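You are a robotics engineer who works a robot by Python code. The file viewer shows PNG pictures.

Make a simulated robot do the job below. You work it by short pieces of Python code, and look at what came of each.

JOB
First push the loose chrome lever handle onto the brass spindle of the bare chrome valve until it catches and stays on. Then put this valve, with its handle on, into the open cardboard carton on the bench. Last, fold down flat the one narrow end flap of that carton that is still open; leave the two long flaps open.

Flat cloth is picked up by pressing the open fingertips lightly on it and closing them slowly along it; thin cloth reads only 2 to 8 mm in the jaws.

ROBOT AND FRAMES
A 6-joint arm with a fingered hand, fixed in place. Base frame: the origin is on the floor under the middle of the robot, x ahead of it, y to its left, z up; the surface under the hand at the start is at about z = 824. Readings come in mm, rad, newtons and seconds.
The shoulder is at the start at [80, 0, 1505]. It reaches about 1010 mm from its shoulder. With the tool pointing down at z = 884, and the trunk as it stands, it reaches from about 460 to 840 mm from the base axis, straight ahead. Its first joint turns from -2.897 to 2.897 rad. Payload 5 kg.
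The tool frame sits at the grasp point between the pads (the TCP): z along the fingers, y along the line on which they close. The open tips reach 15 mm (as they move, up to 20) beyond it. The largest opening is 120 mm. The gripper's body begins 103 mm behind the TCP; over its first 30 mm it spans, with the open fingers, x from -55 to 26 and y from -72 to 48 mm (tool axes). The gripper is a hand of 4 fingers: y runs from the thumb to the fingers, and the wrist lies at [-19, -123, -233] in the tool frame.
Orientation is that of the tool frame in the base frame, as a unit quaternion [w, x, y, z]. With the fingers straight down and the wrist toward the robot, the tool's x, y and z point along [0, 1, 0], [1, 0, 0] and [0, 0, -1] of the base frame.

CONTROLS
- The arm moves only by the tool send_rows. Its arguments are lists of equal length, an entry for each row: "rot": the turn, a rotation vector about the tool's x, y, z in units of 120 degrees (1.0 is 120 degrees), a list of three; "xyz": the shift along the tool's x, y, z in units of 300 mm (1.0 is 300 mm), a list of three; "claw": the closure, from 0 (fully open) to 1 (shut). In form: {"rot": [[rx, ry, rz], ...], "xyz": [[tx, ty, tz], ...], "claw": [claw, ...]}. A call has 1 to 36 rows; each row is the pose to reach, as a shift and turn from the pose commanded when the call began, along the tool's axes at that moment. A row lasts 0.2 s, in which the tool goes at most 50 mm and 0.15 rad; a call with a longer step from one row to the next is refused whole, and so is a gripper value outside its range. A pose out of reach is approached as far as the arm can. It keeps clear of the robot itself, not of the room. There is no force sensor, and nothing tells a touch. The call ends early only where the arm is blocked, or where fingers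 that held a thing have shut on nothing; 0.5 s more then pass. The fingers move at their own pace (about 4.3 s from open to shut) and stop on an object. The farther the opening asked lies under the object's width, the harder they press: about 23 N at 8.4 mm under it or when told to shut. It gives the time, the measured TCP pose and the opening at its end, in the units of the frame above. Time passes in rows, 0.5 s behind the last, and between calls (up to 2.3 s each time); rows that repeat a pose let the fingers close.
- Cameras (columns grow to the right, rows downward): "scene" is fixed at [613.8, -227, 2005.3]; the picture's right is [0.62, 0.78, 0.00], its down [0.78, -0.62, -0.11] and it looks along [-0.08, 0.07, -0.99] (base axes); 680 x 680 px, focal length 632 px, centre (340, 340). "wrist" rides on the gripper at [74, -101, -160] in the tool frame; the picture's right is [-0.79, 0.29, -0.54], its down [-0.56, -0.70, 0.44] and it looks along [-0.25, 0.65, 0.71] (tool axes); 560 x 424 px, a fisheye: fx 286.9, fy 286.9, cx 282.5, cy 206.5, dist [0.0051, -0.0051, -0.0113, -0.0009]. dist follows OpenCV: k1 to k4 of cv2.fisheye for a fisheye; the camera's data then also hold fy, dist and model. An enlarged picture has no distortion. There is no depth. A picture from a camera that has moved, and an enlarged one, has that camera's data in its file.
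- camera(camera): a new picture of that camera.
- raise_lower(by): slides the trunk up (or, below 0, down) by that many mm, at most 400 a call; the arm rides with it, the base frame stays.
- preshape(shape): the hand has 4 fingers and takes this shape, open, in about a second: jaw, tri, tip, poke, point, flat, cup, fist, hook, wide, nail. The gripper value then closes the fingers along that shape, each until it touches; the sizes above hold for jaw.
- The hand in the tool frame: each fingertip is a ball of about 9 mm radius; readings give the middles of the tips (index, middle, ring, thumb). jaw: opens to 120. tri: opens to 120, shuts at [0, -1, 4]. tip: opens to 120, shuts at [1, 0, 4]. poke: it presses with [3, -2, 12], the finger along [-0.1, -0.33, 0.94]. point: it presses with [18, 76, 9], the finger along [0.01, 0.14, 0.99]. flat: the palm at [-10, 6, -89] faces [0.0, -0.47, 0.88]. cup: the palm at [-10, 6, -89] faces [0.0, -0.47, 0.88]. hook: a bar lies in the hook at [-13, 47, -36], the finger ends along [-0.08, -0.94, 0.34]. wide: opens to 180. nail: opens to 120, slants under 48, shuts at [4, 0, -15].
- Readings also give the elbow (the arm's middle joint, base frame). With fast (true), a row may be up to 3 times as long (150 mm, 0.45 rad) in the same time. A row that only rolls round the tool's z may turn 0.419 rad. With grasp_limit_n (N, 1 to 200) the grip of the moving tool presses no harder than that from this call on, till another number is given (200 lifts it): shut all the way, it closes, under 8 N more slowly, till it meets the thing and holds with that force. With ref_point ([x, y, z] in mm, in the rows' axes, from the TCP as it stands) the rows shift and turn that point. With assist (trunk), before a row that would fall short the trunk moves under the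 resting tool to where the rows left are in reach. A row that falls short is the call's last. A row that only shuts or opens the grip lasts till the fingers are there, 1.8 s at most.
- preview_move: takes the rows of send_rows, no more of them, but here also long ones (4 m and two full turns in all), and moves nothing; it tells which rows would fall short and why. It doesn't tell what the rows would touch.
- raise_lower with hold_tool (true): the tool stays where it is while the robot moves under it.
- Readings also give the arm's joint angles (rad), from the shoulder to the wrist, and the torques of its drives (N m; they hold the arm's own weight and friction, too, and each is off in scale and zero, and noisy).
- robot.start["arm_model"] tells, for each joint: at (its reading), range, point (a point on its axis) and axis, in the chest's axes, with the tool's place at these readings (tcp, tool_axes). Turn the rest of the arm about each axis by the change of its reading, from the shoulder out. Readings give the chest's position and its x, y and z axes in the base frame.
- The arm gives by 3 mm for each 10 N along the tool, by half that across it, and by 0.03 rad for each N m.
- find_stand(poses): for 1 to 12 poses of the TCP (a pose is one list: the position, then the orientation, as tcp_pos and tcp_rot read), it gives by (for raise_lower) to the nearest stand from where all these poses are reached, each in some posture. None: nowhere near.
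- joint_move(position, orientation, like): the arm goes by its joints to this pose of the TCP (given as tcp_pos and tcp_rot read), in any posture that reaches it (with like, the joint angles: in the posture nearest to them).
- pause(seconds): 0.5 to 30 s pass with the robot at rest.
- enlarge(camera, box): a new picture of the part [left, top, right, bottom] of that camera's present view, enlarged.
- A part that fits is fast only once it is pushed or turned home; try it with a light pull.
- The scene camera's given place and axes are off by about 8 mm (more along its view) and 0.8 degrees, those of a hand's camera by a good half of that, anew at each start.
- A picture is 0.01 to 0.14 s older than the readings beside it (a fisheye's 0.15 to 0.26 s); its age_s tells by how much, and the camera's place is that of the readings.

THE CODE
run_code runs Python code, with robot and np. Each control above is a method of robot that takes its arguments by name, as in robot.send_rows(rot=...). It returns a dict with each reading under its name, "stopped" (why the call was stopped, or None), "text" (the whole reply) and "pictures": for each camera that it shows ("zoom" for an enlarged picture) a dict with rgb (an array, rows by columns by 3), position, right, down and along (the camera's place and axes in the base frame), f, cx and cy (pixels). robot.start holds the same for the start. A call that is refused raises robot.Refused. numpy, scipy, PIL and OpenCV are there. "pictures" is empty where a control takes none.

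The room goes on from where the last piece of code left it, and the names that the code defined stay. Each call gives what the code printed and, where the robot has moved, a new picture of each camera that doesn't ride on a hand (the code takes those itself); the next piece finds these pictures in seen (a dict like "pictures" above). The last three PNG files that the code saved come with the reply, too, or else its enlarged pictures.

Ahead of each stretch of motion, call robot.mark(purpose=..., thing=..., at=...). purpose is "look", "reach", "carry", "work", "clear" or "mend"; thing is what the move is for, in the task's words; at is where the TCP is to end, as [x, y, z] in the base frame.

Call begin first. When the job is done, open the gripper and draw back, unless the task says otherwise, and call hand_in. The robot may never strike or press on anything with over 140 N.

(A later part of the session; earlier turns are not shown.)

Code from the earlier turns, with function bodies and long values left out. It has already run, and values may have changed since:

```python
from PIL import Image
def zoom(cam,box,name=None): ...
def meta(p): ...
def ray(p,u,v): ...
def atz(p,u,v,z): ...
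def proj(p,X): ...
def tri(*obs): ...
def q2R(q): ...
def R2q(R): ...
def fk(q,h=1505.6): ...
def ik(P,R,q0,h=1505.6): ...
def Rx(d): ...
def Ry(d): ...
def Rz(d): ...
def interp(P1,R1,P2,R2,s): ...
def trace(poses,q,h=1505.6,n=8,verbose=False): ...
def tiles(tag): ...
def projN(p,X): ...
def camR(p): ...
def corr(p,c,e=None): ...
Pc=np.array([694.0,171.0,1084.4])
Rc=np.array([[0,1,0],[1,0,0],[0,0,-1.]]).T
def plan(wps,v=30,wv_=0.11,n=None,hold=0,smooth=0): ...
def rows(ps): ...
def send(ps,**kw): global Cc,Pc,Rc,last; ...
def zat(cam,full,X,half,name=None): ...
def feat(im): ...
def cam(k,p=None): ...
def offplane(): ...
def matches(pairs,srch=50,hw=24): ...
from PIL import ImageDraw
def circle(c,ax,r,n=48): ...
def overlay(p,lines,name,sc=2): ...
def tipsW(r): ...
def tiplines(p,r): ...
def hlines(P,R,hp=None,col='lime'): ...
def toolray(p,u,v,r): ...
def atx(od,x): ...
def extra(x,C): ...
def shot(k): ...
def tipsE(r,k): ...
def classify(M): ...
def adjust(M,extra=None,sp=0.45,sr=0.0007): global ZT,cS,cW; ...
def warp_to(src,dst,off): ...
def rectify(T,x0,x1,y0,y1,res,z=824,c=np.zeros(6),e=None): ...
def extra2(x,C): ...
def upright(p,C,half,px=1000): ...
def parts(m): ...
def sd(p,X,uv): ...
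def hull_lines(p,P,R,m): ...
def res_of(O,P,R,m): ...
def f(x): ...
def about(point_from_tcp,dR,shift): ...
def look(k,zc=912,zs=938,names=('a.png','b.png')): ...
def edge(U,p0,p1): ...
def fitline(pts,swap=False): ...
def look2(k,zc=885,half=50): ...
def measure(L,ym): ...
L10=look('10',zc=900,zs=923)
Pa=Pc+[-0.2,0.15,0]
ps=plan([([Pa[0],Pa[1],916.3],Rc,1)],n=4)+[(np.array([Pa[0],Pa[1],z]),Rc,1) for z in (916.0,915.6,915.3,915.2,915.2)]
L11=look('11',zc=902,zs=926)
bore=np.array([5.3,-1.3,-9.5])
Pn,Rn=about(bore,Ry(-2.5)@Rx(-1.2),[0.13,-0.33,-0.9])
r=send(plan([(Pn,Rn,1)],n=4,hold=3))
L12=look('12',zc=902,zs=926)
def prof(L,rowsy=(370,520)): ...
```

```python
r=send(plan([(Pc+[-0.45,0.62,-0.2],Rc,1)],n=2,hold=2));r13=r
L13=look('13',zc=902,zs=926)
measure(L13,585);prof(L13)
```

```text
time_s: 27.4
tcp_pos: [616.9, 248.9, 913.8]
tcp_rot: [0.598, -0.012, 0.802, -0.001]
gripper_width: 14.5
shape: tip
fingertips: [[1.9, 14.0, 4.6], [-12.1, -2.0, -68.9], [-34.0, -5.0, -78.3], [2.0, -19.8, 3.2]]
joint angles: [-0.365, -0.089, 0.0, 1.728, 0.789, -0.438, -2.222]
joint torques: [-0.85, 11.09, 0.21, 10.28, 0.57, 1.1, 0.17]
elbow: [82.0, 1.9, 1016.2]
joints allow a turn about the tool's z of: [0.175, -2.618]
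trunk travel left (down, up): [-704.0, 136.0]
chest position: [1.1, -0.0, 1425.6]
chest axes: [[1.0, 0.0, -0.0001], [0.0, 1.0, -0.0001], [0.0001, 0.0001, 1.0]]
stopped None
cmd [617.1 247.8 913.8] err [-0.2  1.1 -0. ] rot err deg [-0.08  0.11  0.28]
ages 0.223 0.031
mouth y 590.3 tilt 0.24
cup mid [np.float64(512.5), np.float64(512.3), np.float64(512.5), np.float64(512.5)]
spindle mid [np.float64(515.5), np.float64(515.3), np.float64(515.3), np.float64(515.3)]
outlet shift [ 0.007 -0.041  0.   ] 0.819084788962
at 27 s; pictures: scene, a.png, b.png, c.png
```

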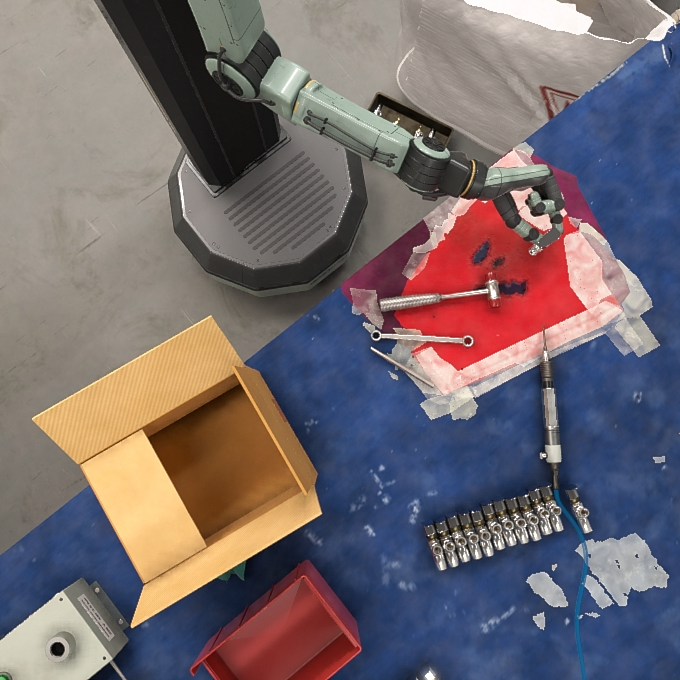

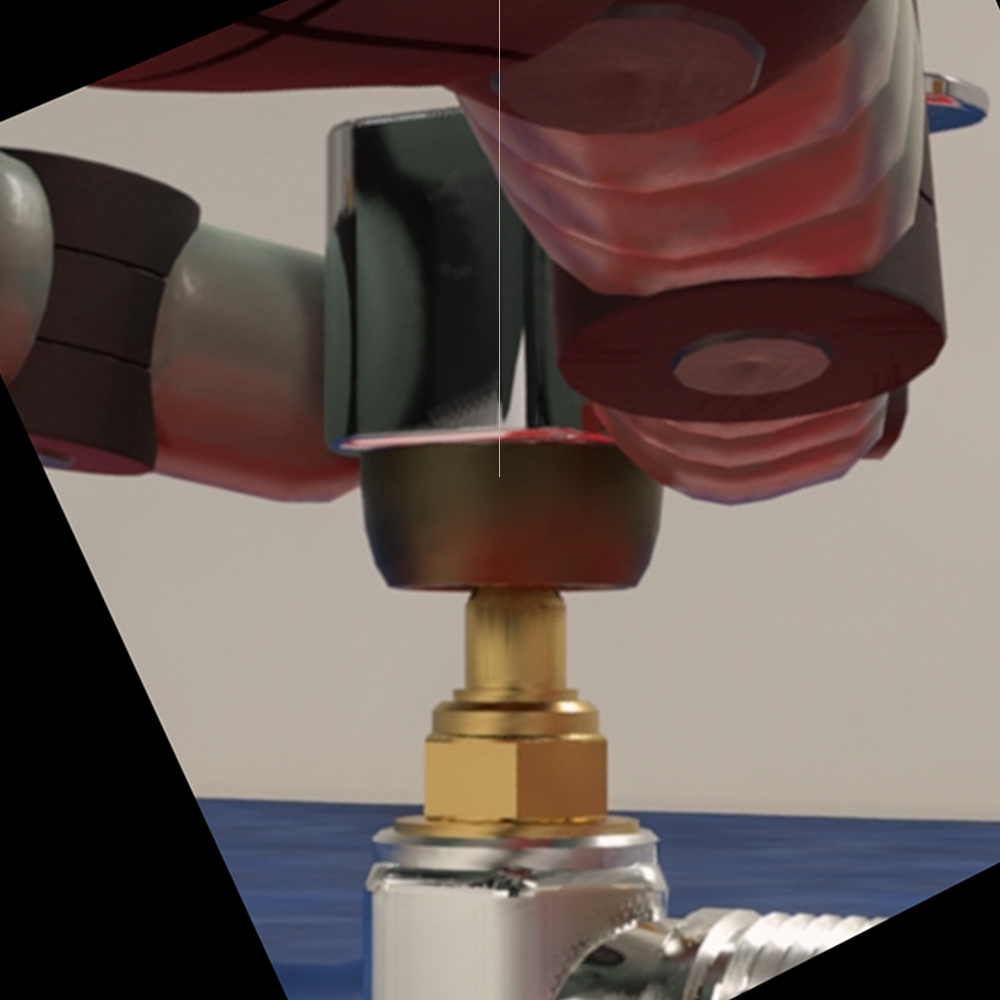

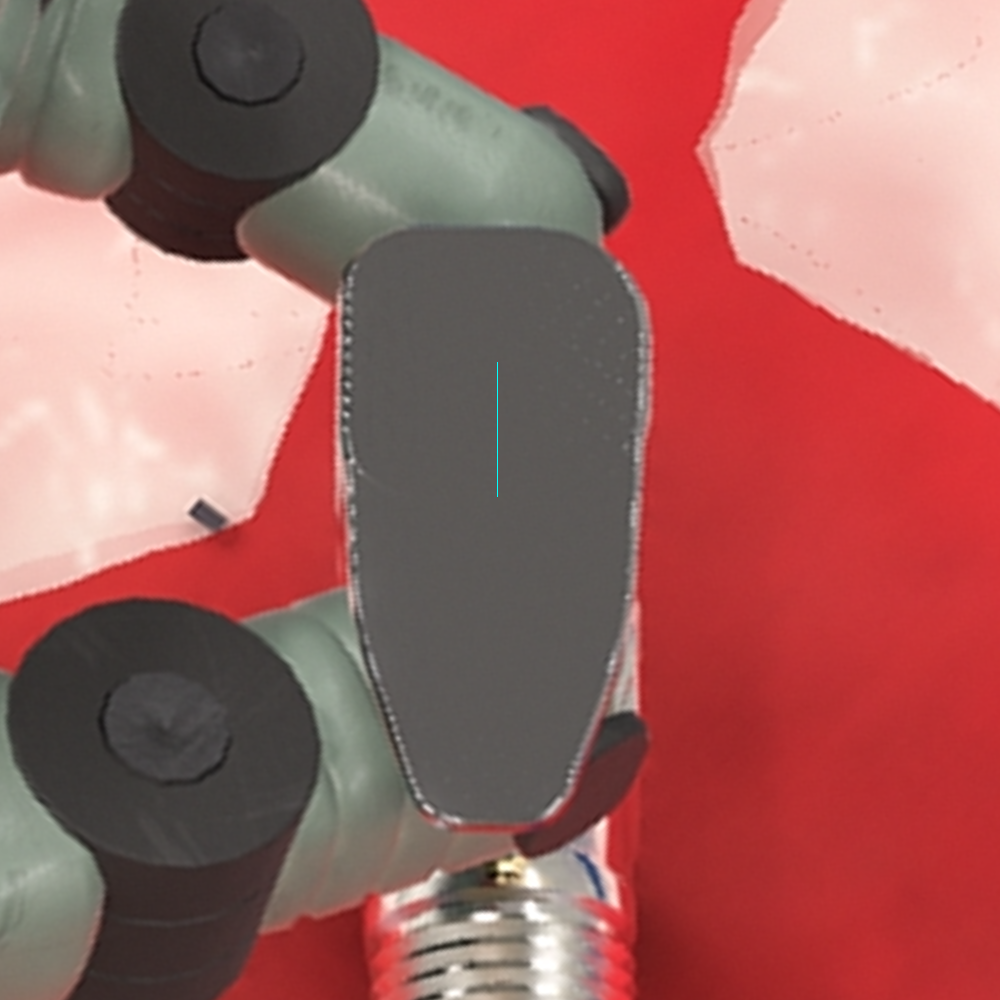

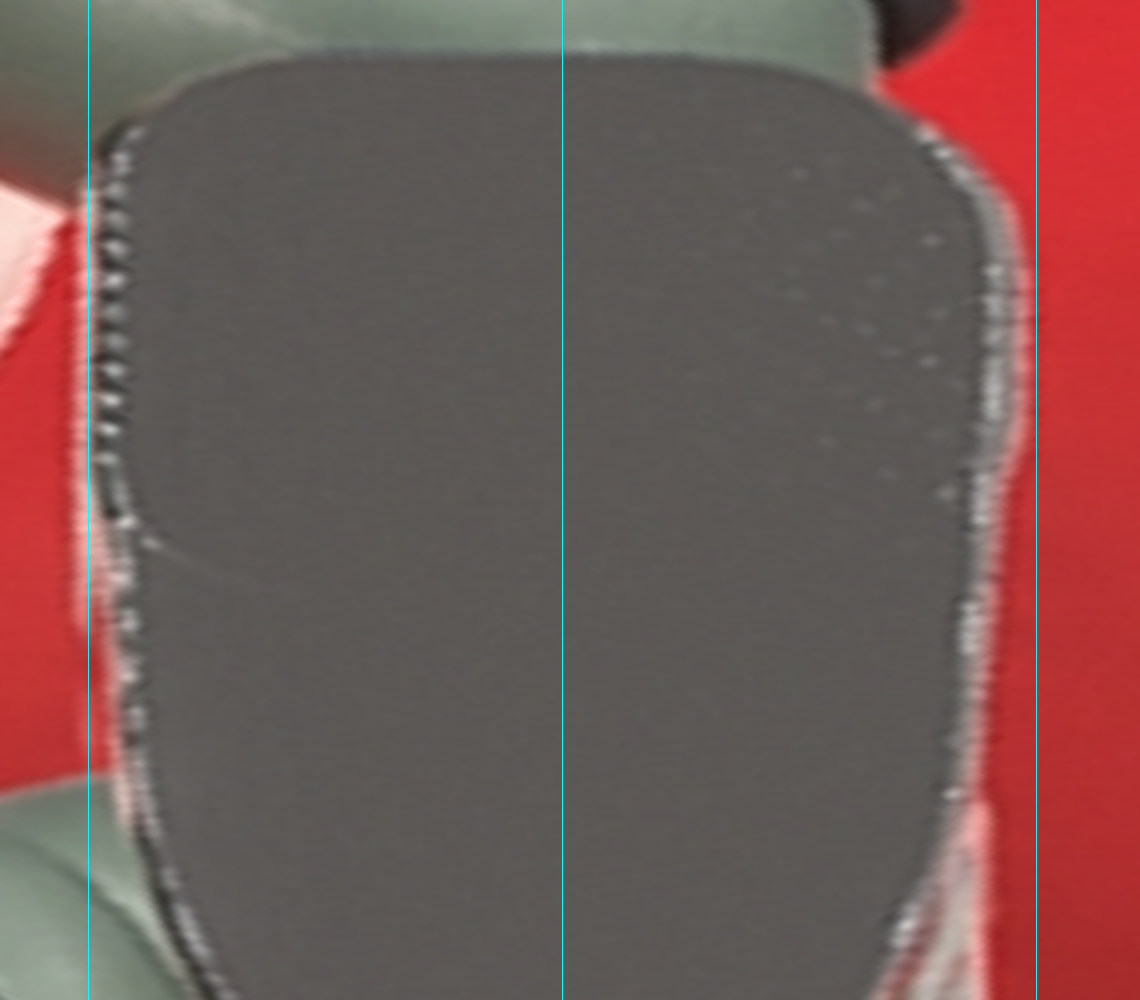

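```python
Pa=Pc+[0.12,-0.03,0]
r=send([(Pa+[0,0,-dz],Rc,1) for dz in (0.2,0.5,0.9,1.4,2.0,2.6,3.0)]);r14=r
L14=look('14',zc=900,zs=923)
measure(L14,590);prof(L14)
```

```text
time_s: 28.9
tcp_pos: [616.7, 247.5, 910.2]
tcp_rot: [0.598, -0.011, 0.801, -0.001]
gripper_width: 14.5
shape: tip
fingertips: [[1.9, 14.0, 4.6], [-12.1, -2.0, -68.9], [-34.0, -5.0, -78.3], [2.0, -19.8, 3.2]]
joint angles: [-0.365, -0.089, 0.0, 1.721, 0.801, -0.433, -2.236]
joint torques: [-1.09, 11.44, 0.6, 10.25, 0.45, 1.15, 0.1]
elbow: [82.0, 1.9, 1016.2]
joints allow a turn about the tool's z of: [0.175, -2.618]
trunk travel left (down, up): [-704.0, 136.0]
chest position: [1.1, -0.0, 1425.6]
chest axes: [[1.0, 0.0, -0.0001], [0.0, 1.0, -0.0001], [0.0001, 0.0001, 1.0]]
stopped None
cmd [617.2 247.8 910.8] err [-0.5 -0.3 -0.6] rot err deg [-0.01  0.05  0.19]
ages 0.226 0.034
mouth y 589.3 tilt -0.13
cup mid [np.float64(504.0), np.float64(504.0), np.float64(504.2), np.float64(504.0)]
spindle mid [np.float64(501.7), np.float64(501.7), np.float64(501.7), np.float64(501.7)]
outlet shift [-0.112 -0.115  0.   ] 0.8187813134812495
at 29 s; pictures: scene, a.png, b.png, c.png
```

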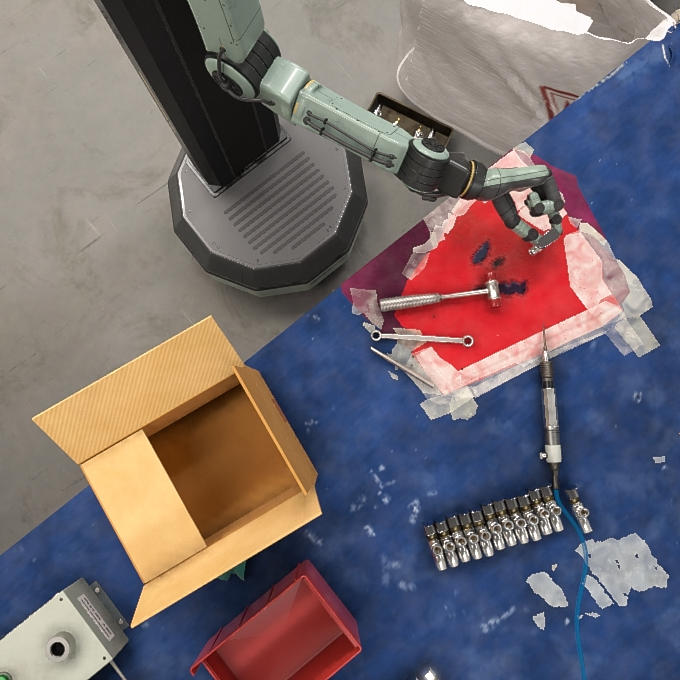

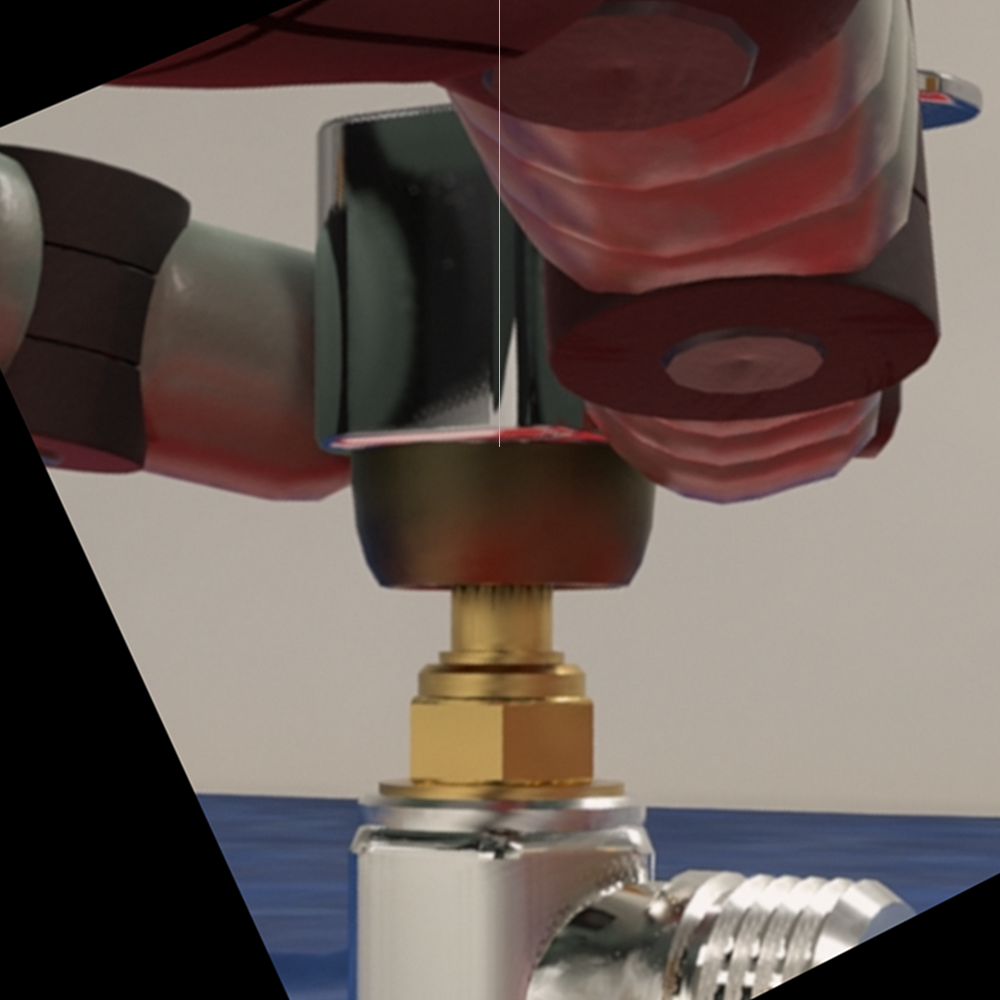

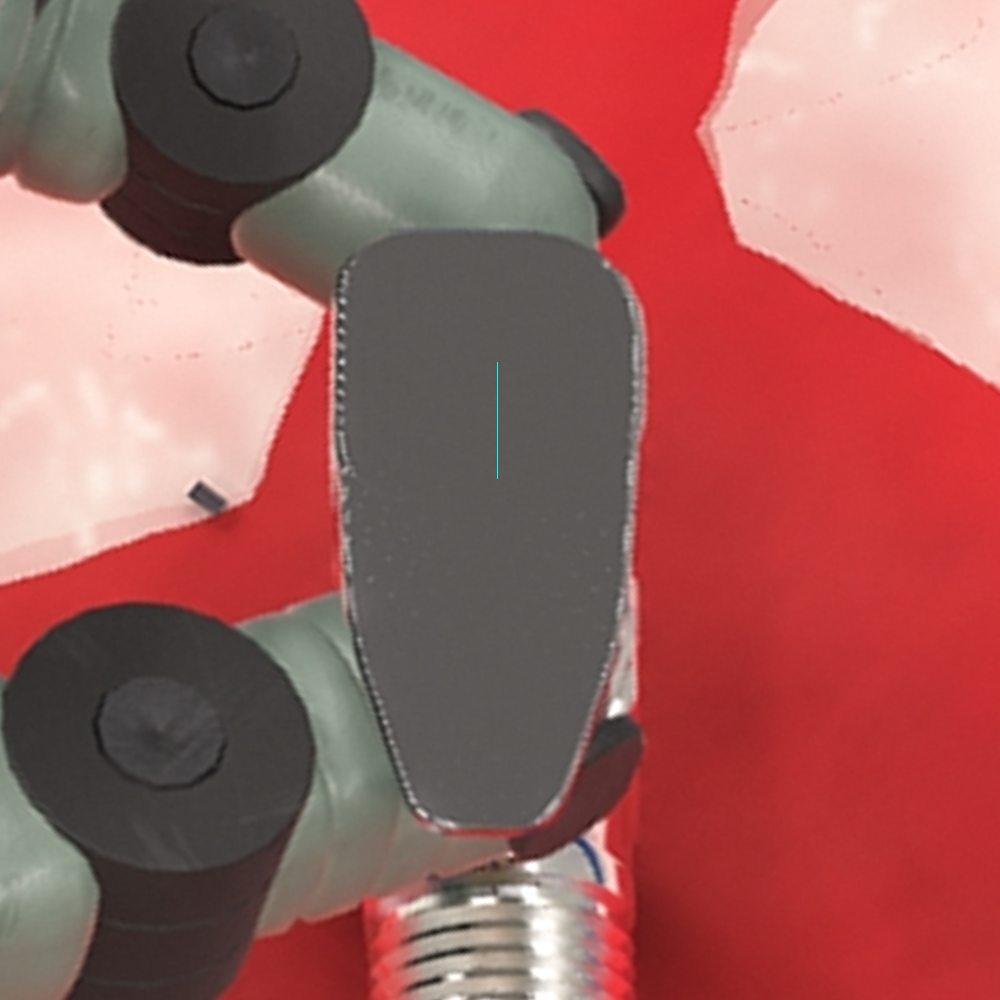

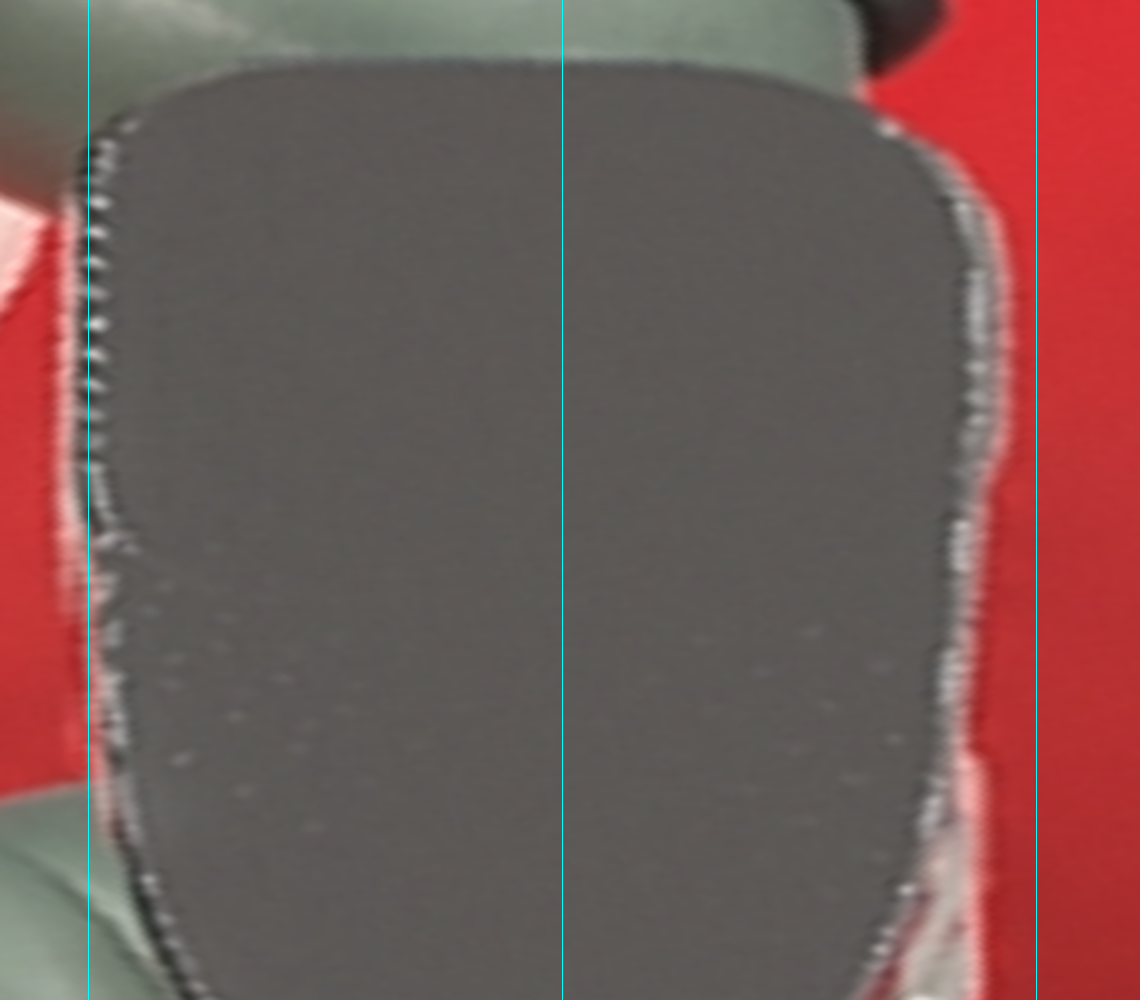

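```python
r=send(plan([(Pc+[0.45,0.25,-11],Rc,1)],n=8));r15=r
L15=look('15',zc=890,zs=912);look2('15',868);
```

```text
time_s: 31.0
tcp_pos: [617.4, 248.8, 901.2]
tcp_rot: [0.599, -0.01, 0.801, 0.0]
gripper_width: 14.2
shape: tip
fingertips: [[1.9, 14.0, 4.6], [-12.1, -2.0, -68.9], [-34.0, -5.0, -78.3], [1.5, -20.9, 3.9]]
joint angles: [-0.367, -0.086, 0.0, 1.686, 0.85, -0.41, -2.29]
joint torques: [-1.62, 8.71, 0.37, 8.43, 0.41, 0.39, 0.16]
elbow: [82.7, -0.4, 1017.9]
joints allow a turn about the tool's z of: [0.175, -2.793]
trunk travel left (down, up): [-704.0, 136.0]
chest position: [0.6, -0.2, 1425.6]
chest axes: [[1.0, 0.0, 0.0003], [0.0, 1.0, 0.0001], [-0.0003, -0.0001, 1.0]]
stopped None
cmd [617.7 248.  899.8] err [-0.3  0.8  1.4] rot err deg [ 0.15 -0.05  0.16]
ages 0.215 0.023
at 31 s; pictures: scene, a.png, b.png, c.png
```

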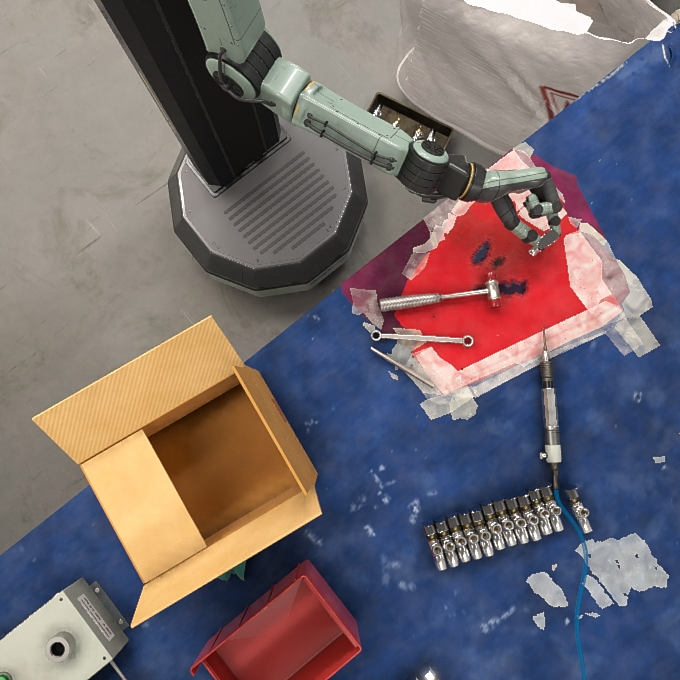

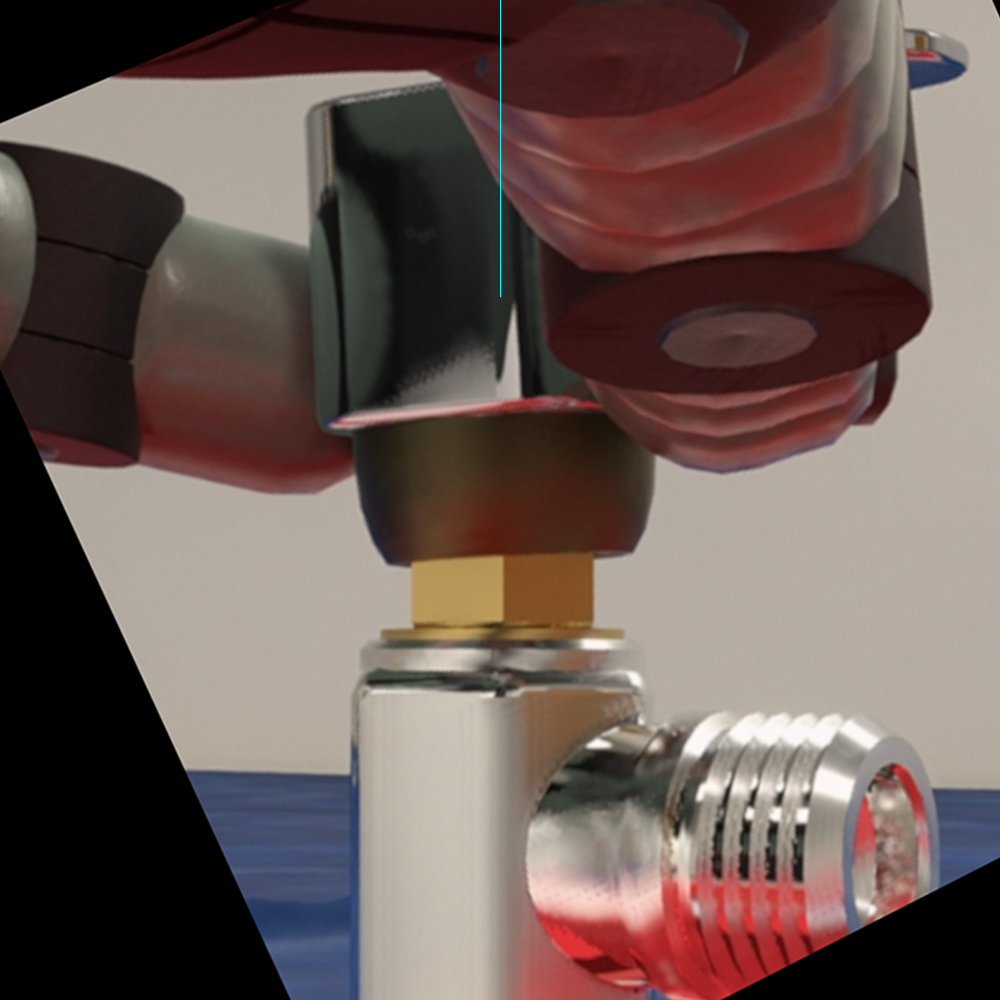

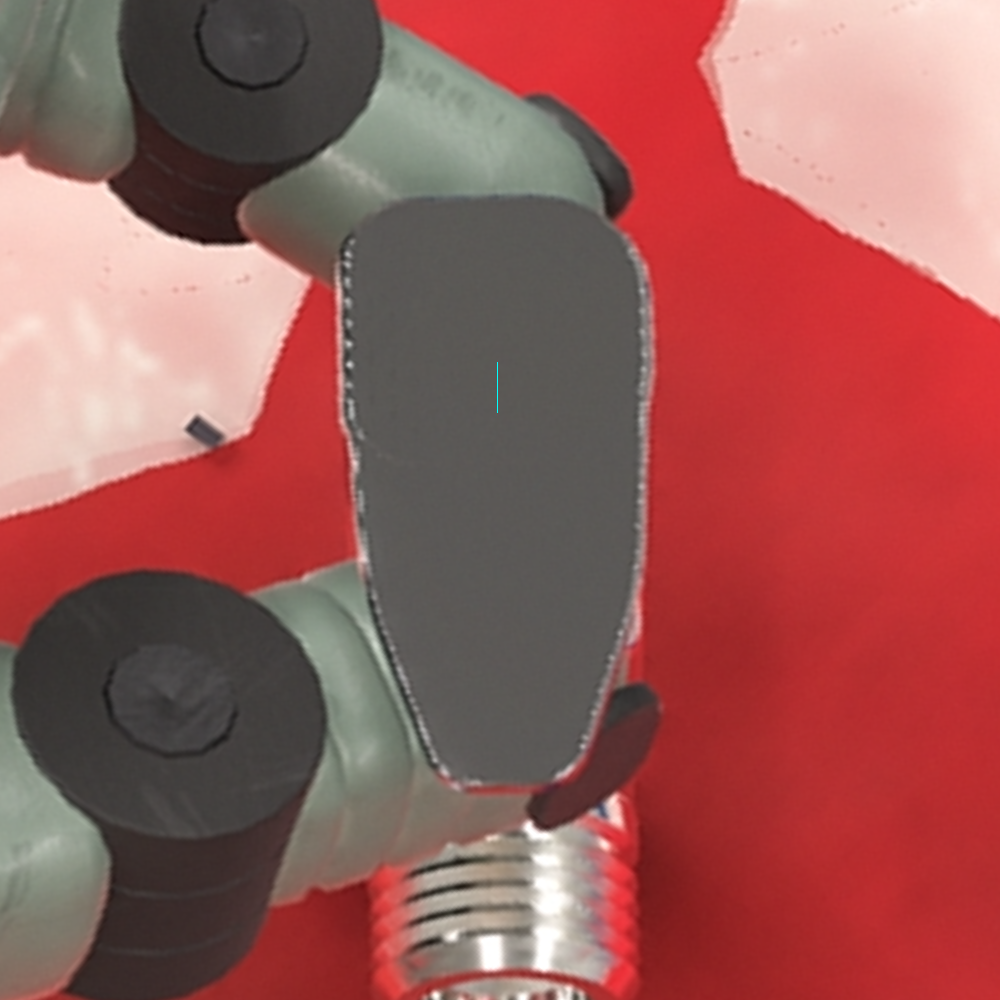

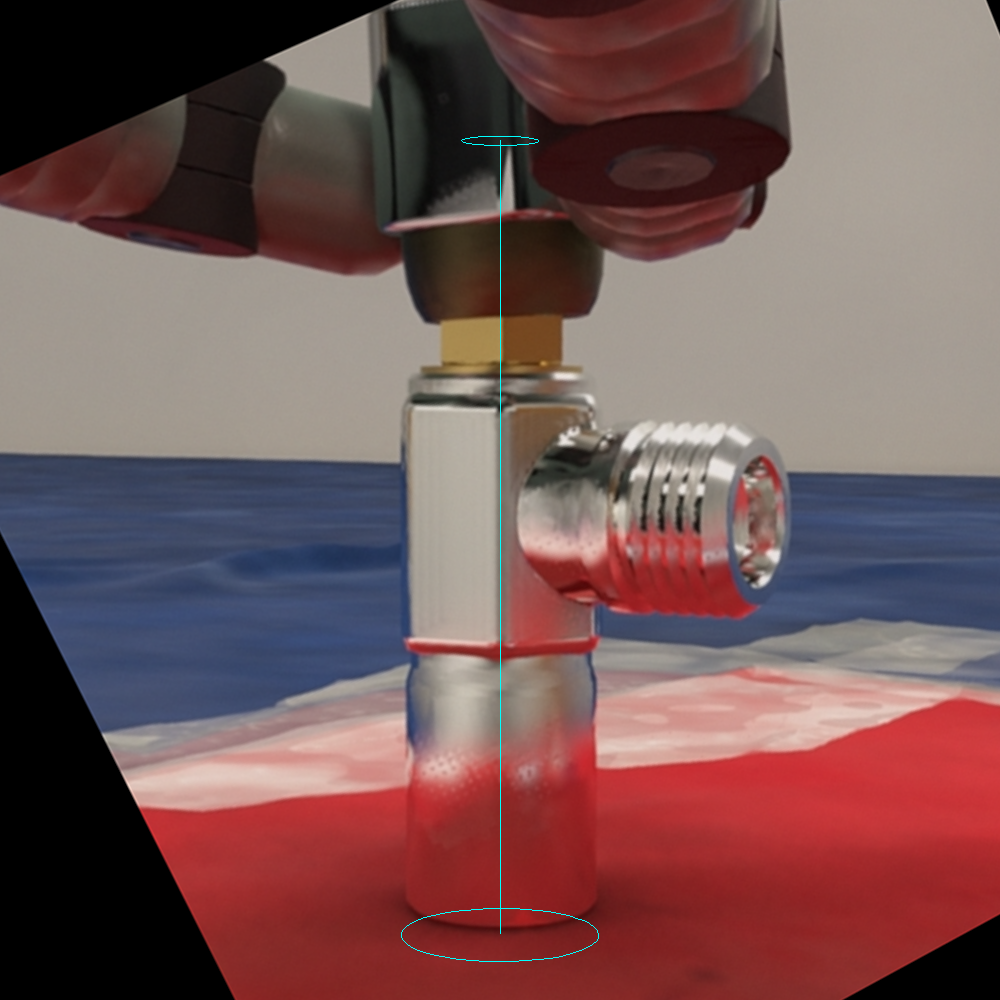

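```python
pin=np.array([5.5,-1.8,-3.0])
Pn,Rn=about(pin,Rx(3.5),[0.1,-0.2,-4.0])
r=send(plan([(Pn,Rn,1)],n=5));r16=r
L16=look('16',zc=890,zs=912);look2('16',868);
```

```text
time_s: 32.4
tcp_pos: [617.9, 247.5, 899.2]
tcp_rot: [0.6, 0.009, 0.8, 0.023]
gripper_width: 13.9
shape: tip
fingertips: [[4.2, 13.9, 5.2], [-12.1, -2.0, -68.9], [-34.0, -5.0, -78.3], [0.0, -20.2, 3.0]]
joint angles: [-0.353, -0.087, 0.0, 1.658, 1.026, -0.387, -2.421]
joint torques: [-1.32, 7.19, 0.77, 5.79, 0.39, -0.08, 0.31]
elbow: [84.7, 1.8, 1015.5]
joints allow a turn about the tool's z of: [0.0, -2.793]
trunk travel left (down, up): [-704.0, 136.0]
chest position: [-0.1, -0.1, 1425.1]
chest axes: [[1.0, 0.0, 0.0006], [0.0, 1.0, 0.0002], [-0.0006, -0.0002, 1.0]]
stopped None
cmd [617.8 247.7 895.9] err [ 0.1 -0.2  3.3] rot err deg [ 0.06 -0.18 -0.01]
ages 0.201 0.043
at 32 s; pictures: scene, a.png, b.png, c.png
```

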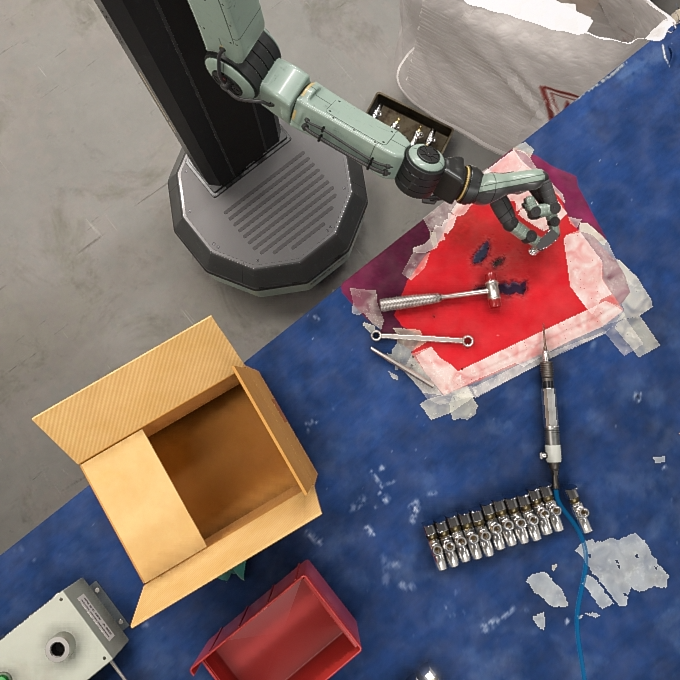

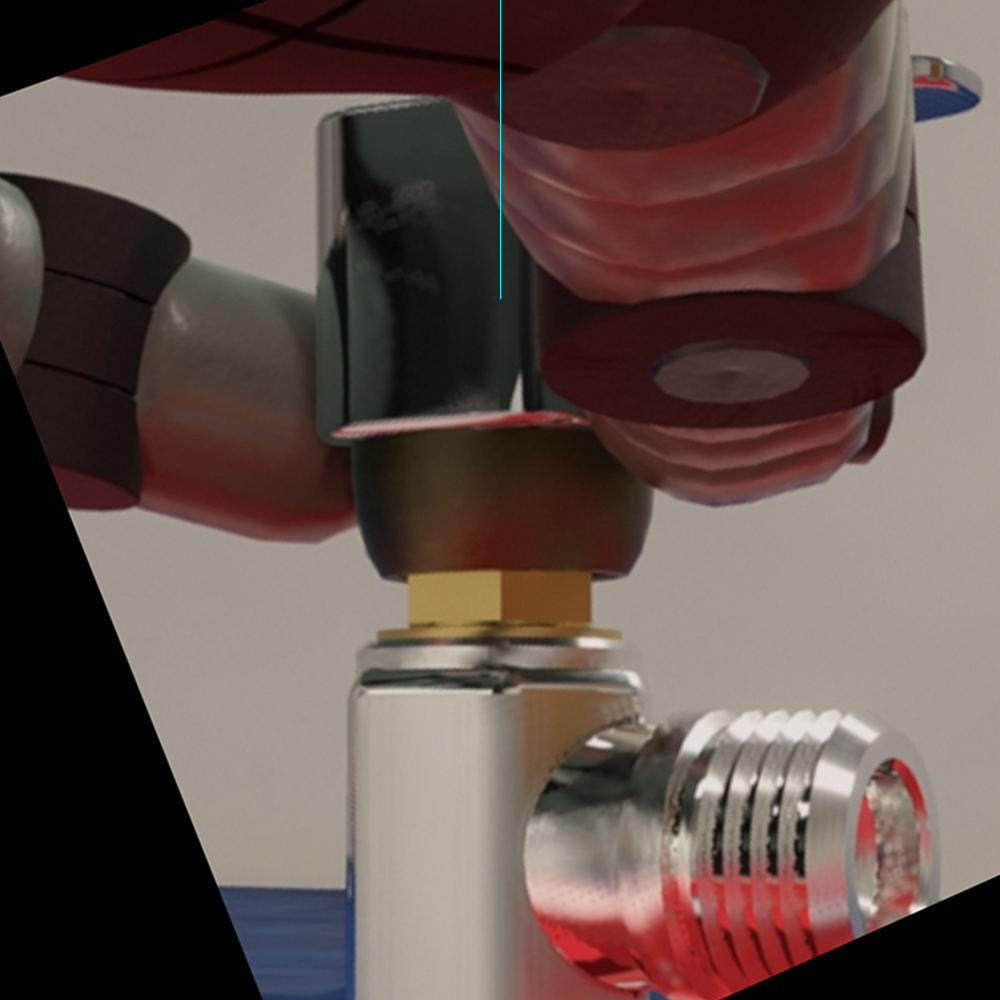

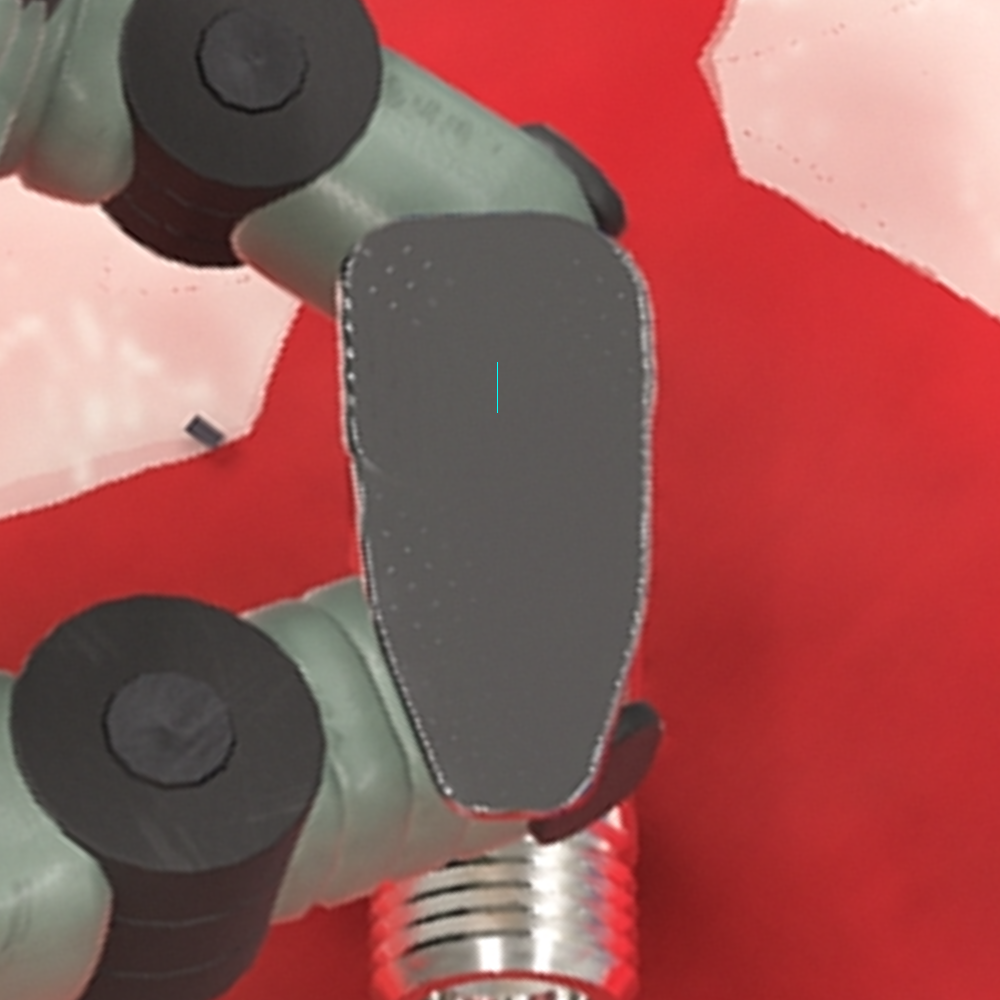

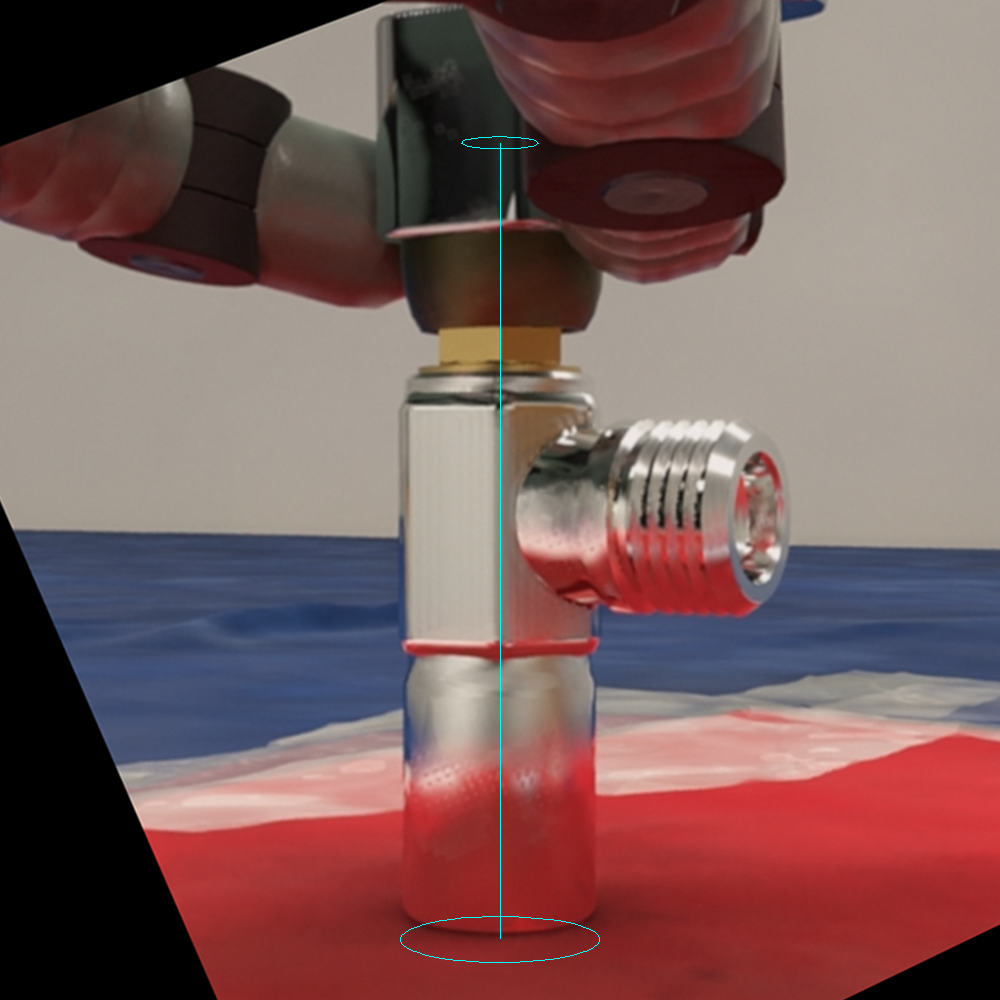

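```python
r=send(plan([(Pc+[0.1,0,-4.0],Rc,1)],n=4));r17=r
L17=look('17',zc=890,zs=912);look2('17',868);print(L17[0]['position'])
```

```text
time_s: 33.4
tcp_pos: [617.2, 248.2, 897.9]
tcp_rot: [0.602, 0.008, 0.798, 0.023]
gripper_width: 13.9
shape: tip
fingertips: [[4.2, 13.9, 5.2], [-12.1, -2.0, -68.9], [-34.0, -5.0, -78.3], [-0.2, -19.7, 3.3]]
joint angles: [-0.353, -0.086, 0.0, 1.646, 1.054, -0.38, -2.45]
joint torques: [-1.25, 4.6, -0.03, 1.63, 0.0, -0.86, 0.68]
elbow: [82.3, 1.6, 1014.7]
joints allow a turn about the tool's z of: [0.0, -2.793]
trunk travel left (down, up): [-704.0, 136.0]
chest position: [-1.5, -1.3, 1424.8]
chest axes: [[1.0, 0.0, 0.0013], [0.0, 1.0, 0.0005], [-0.0013, -0.0005, 1.0]]
stopped None
cmd [617.9 247.7 891.9] err [-0.7  0.5  6. ] rot err deg [-0.   -0.51  0.08]
ages 0.22 0.028
[447.142 146.377 868.71 ]
at 33 s; pictures: scene, a.png, b.png, c.png
```

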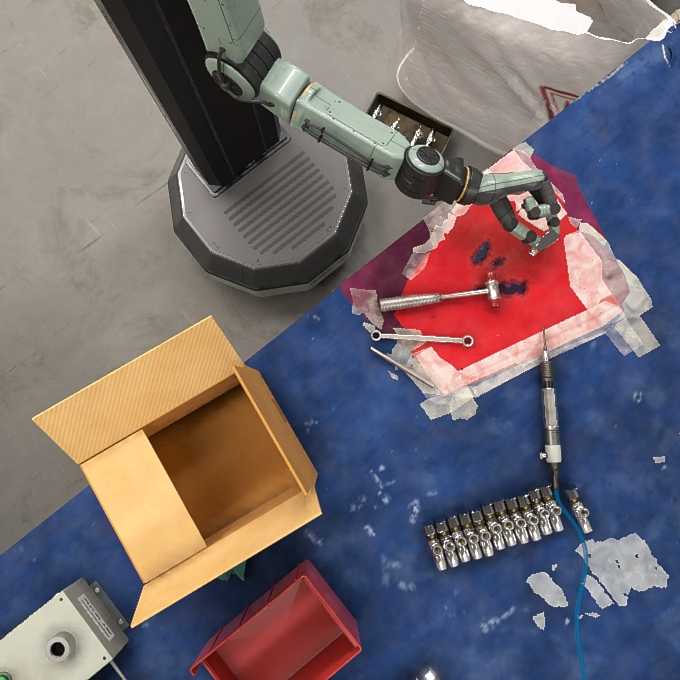

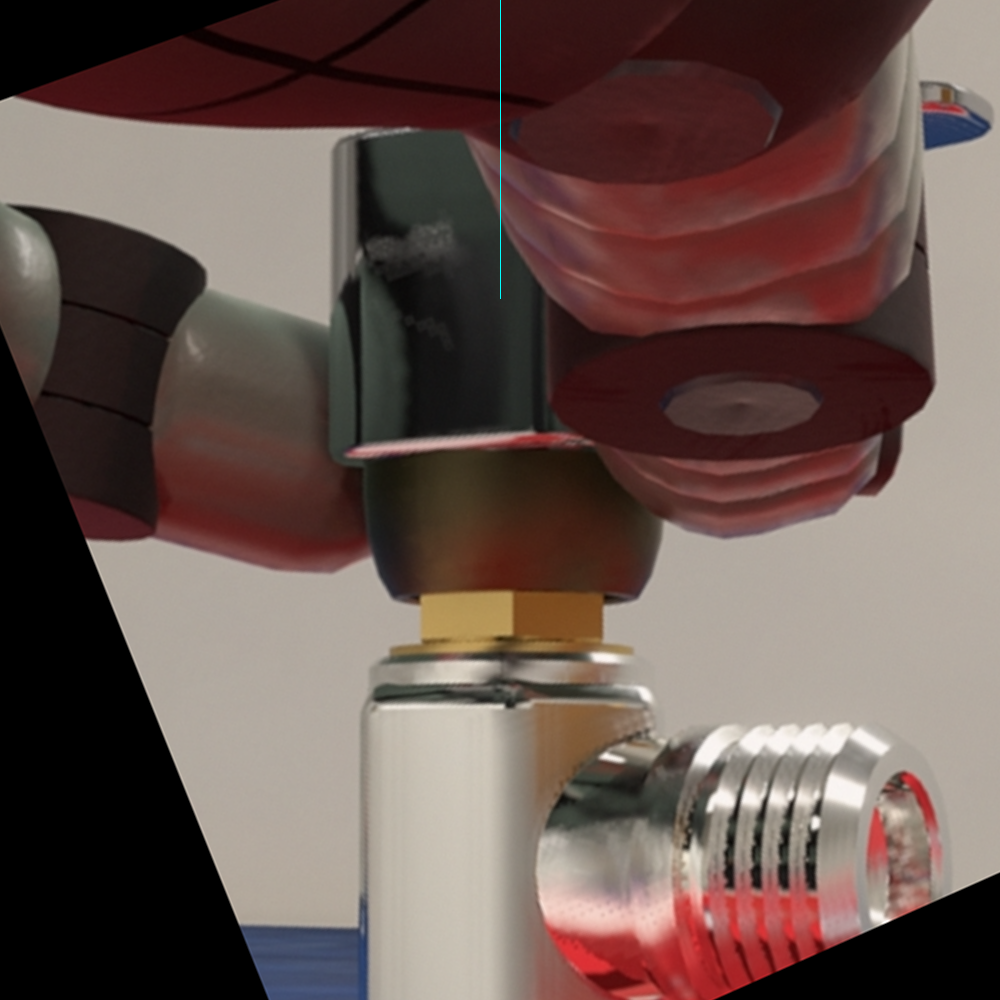

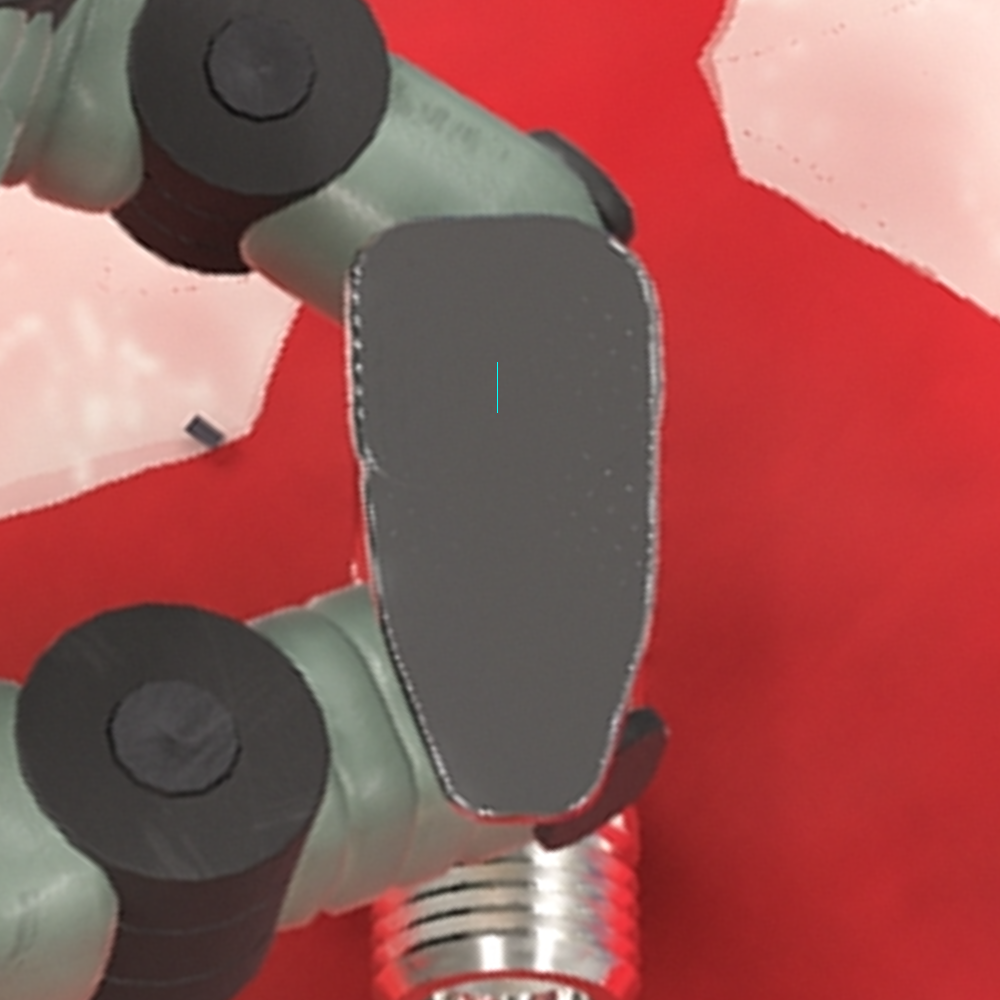

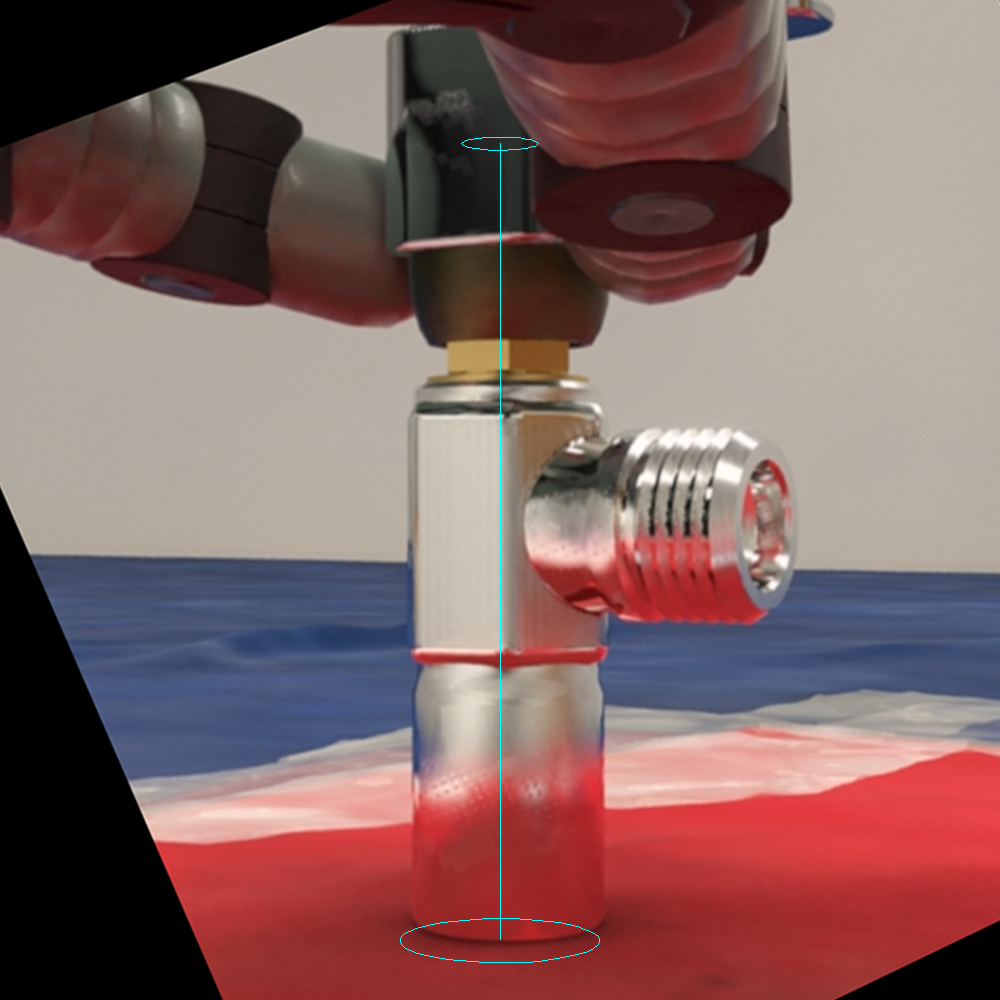

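```python
r=send(plan([(Pc+[-0.6,0,-5.0],Rc,1)],n=4));r18=r
L18=look('18',zc=890,zs=912);look2('18',868);print(L18[0]['position'])
```

```text
time_s: 35.2
tcp_pos: [616.7, 247.3, 887.0]
tcp_rot: [0.6, 0.009, 0.799, 0.023]
gripper_width: 0.0
shape: tip
fingertips: [[3.4, 3.7, 5.4], [-11.0, -3.7, -61.1], [-32.9, -7.6, -71.1], [-1.5, -10.2, 4.4]]
joint angles: [-0.353, -0.089, 0.0, 1.625, 1.108, -0.368, -2.508]
joint torques: [-0.58, 10.52, 0.06, 9.47, 0.58, 0.38, 0.12]
elbow: [83.2, 0.4, 1019.6]
joints allow a turn about the tool's z of: [0.0, -2.793]
trunk travel left (down, up): [-704.0, 136.0]
chest position: [0.5, -0.3, 1424.8]
chest axes: [[1.0, 0.0, -0.0004], [0.0, 1.0, -0.0001], [0.0004, 0.0001, 1.0]]
stopped in row 4: the held thing left the tool; the commanded pose is now the measured one
stopped stopped in row 4: the held thing left the tool; the commanded pose is now the measured one
cmd [617.3 247.7 886.9] err [-0.6 -0.4  0.1] rot err deg [ 0.07 -0.25 -0.01]
ages 0.223 0.022
[444.946 145.778 859.806]
at 37 s; pictures: scene, a.png, b.png, c.png
```

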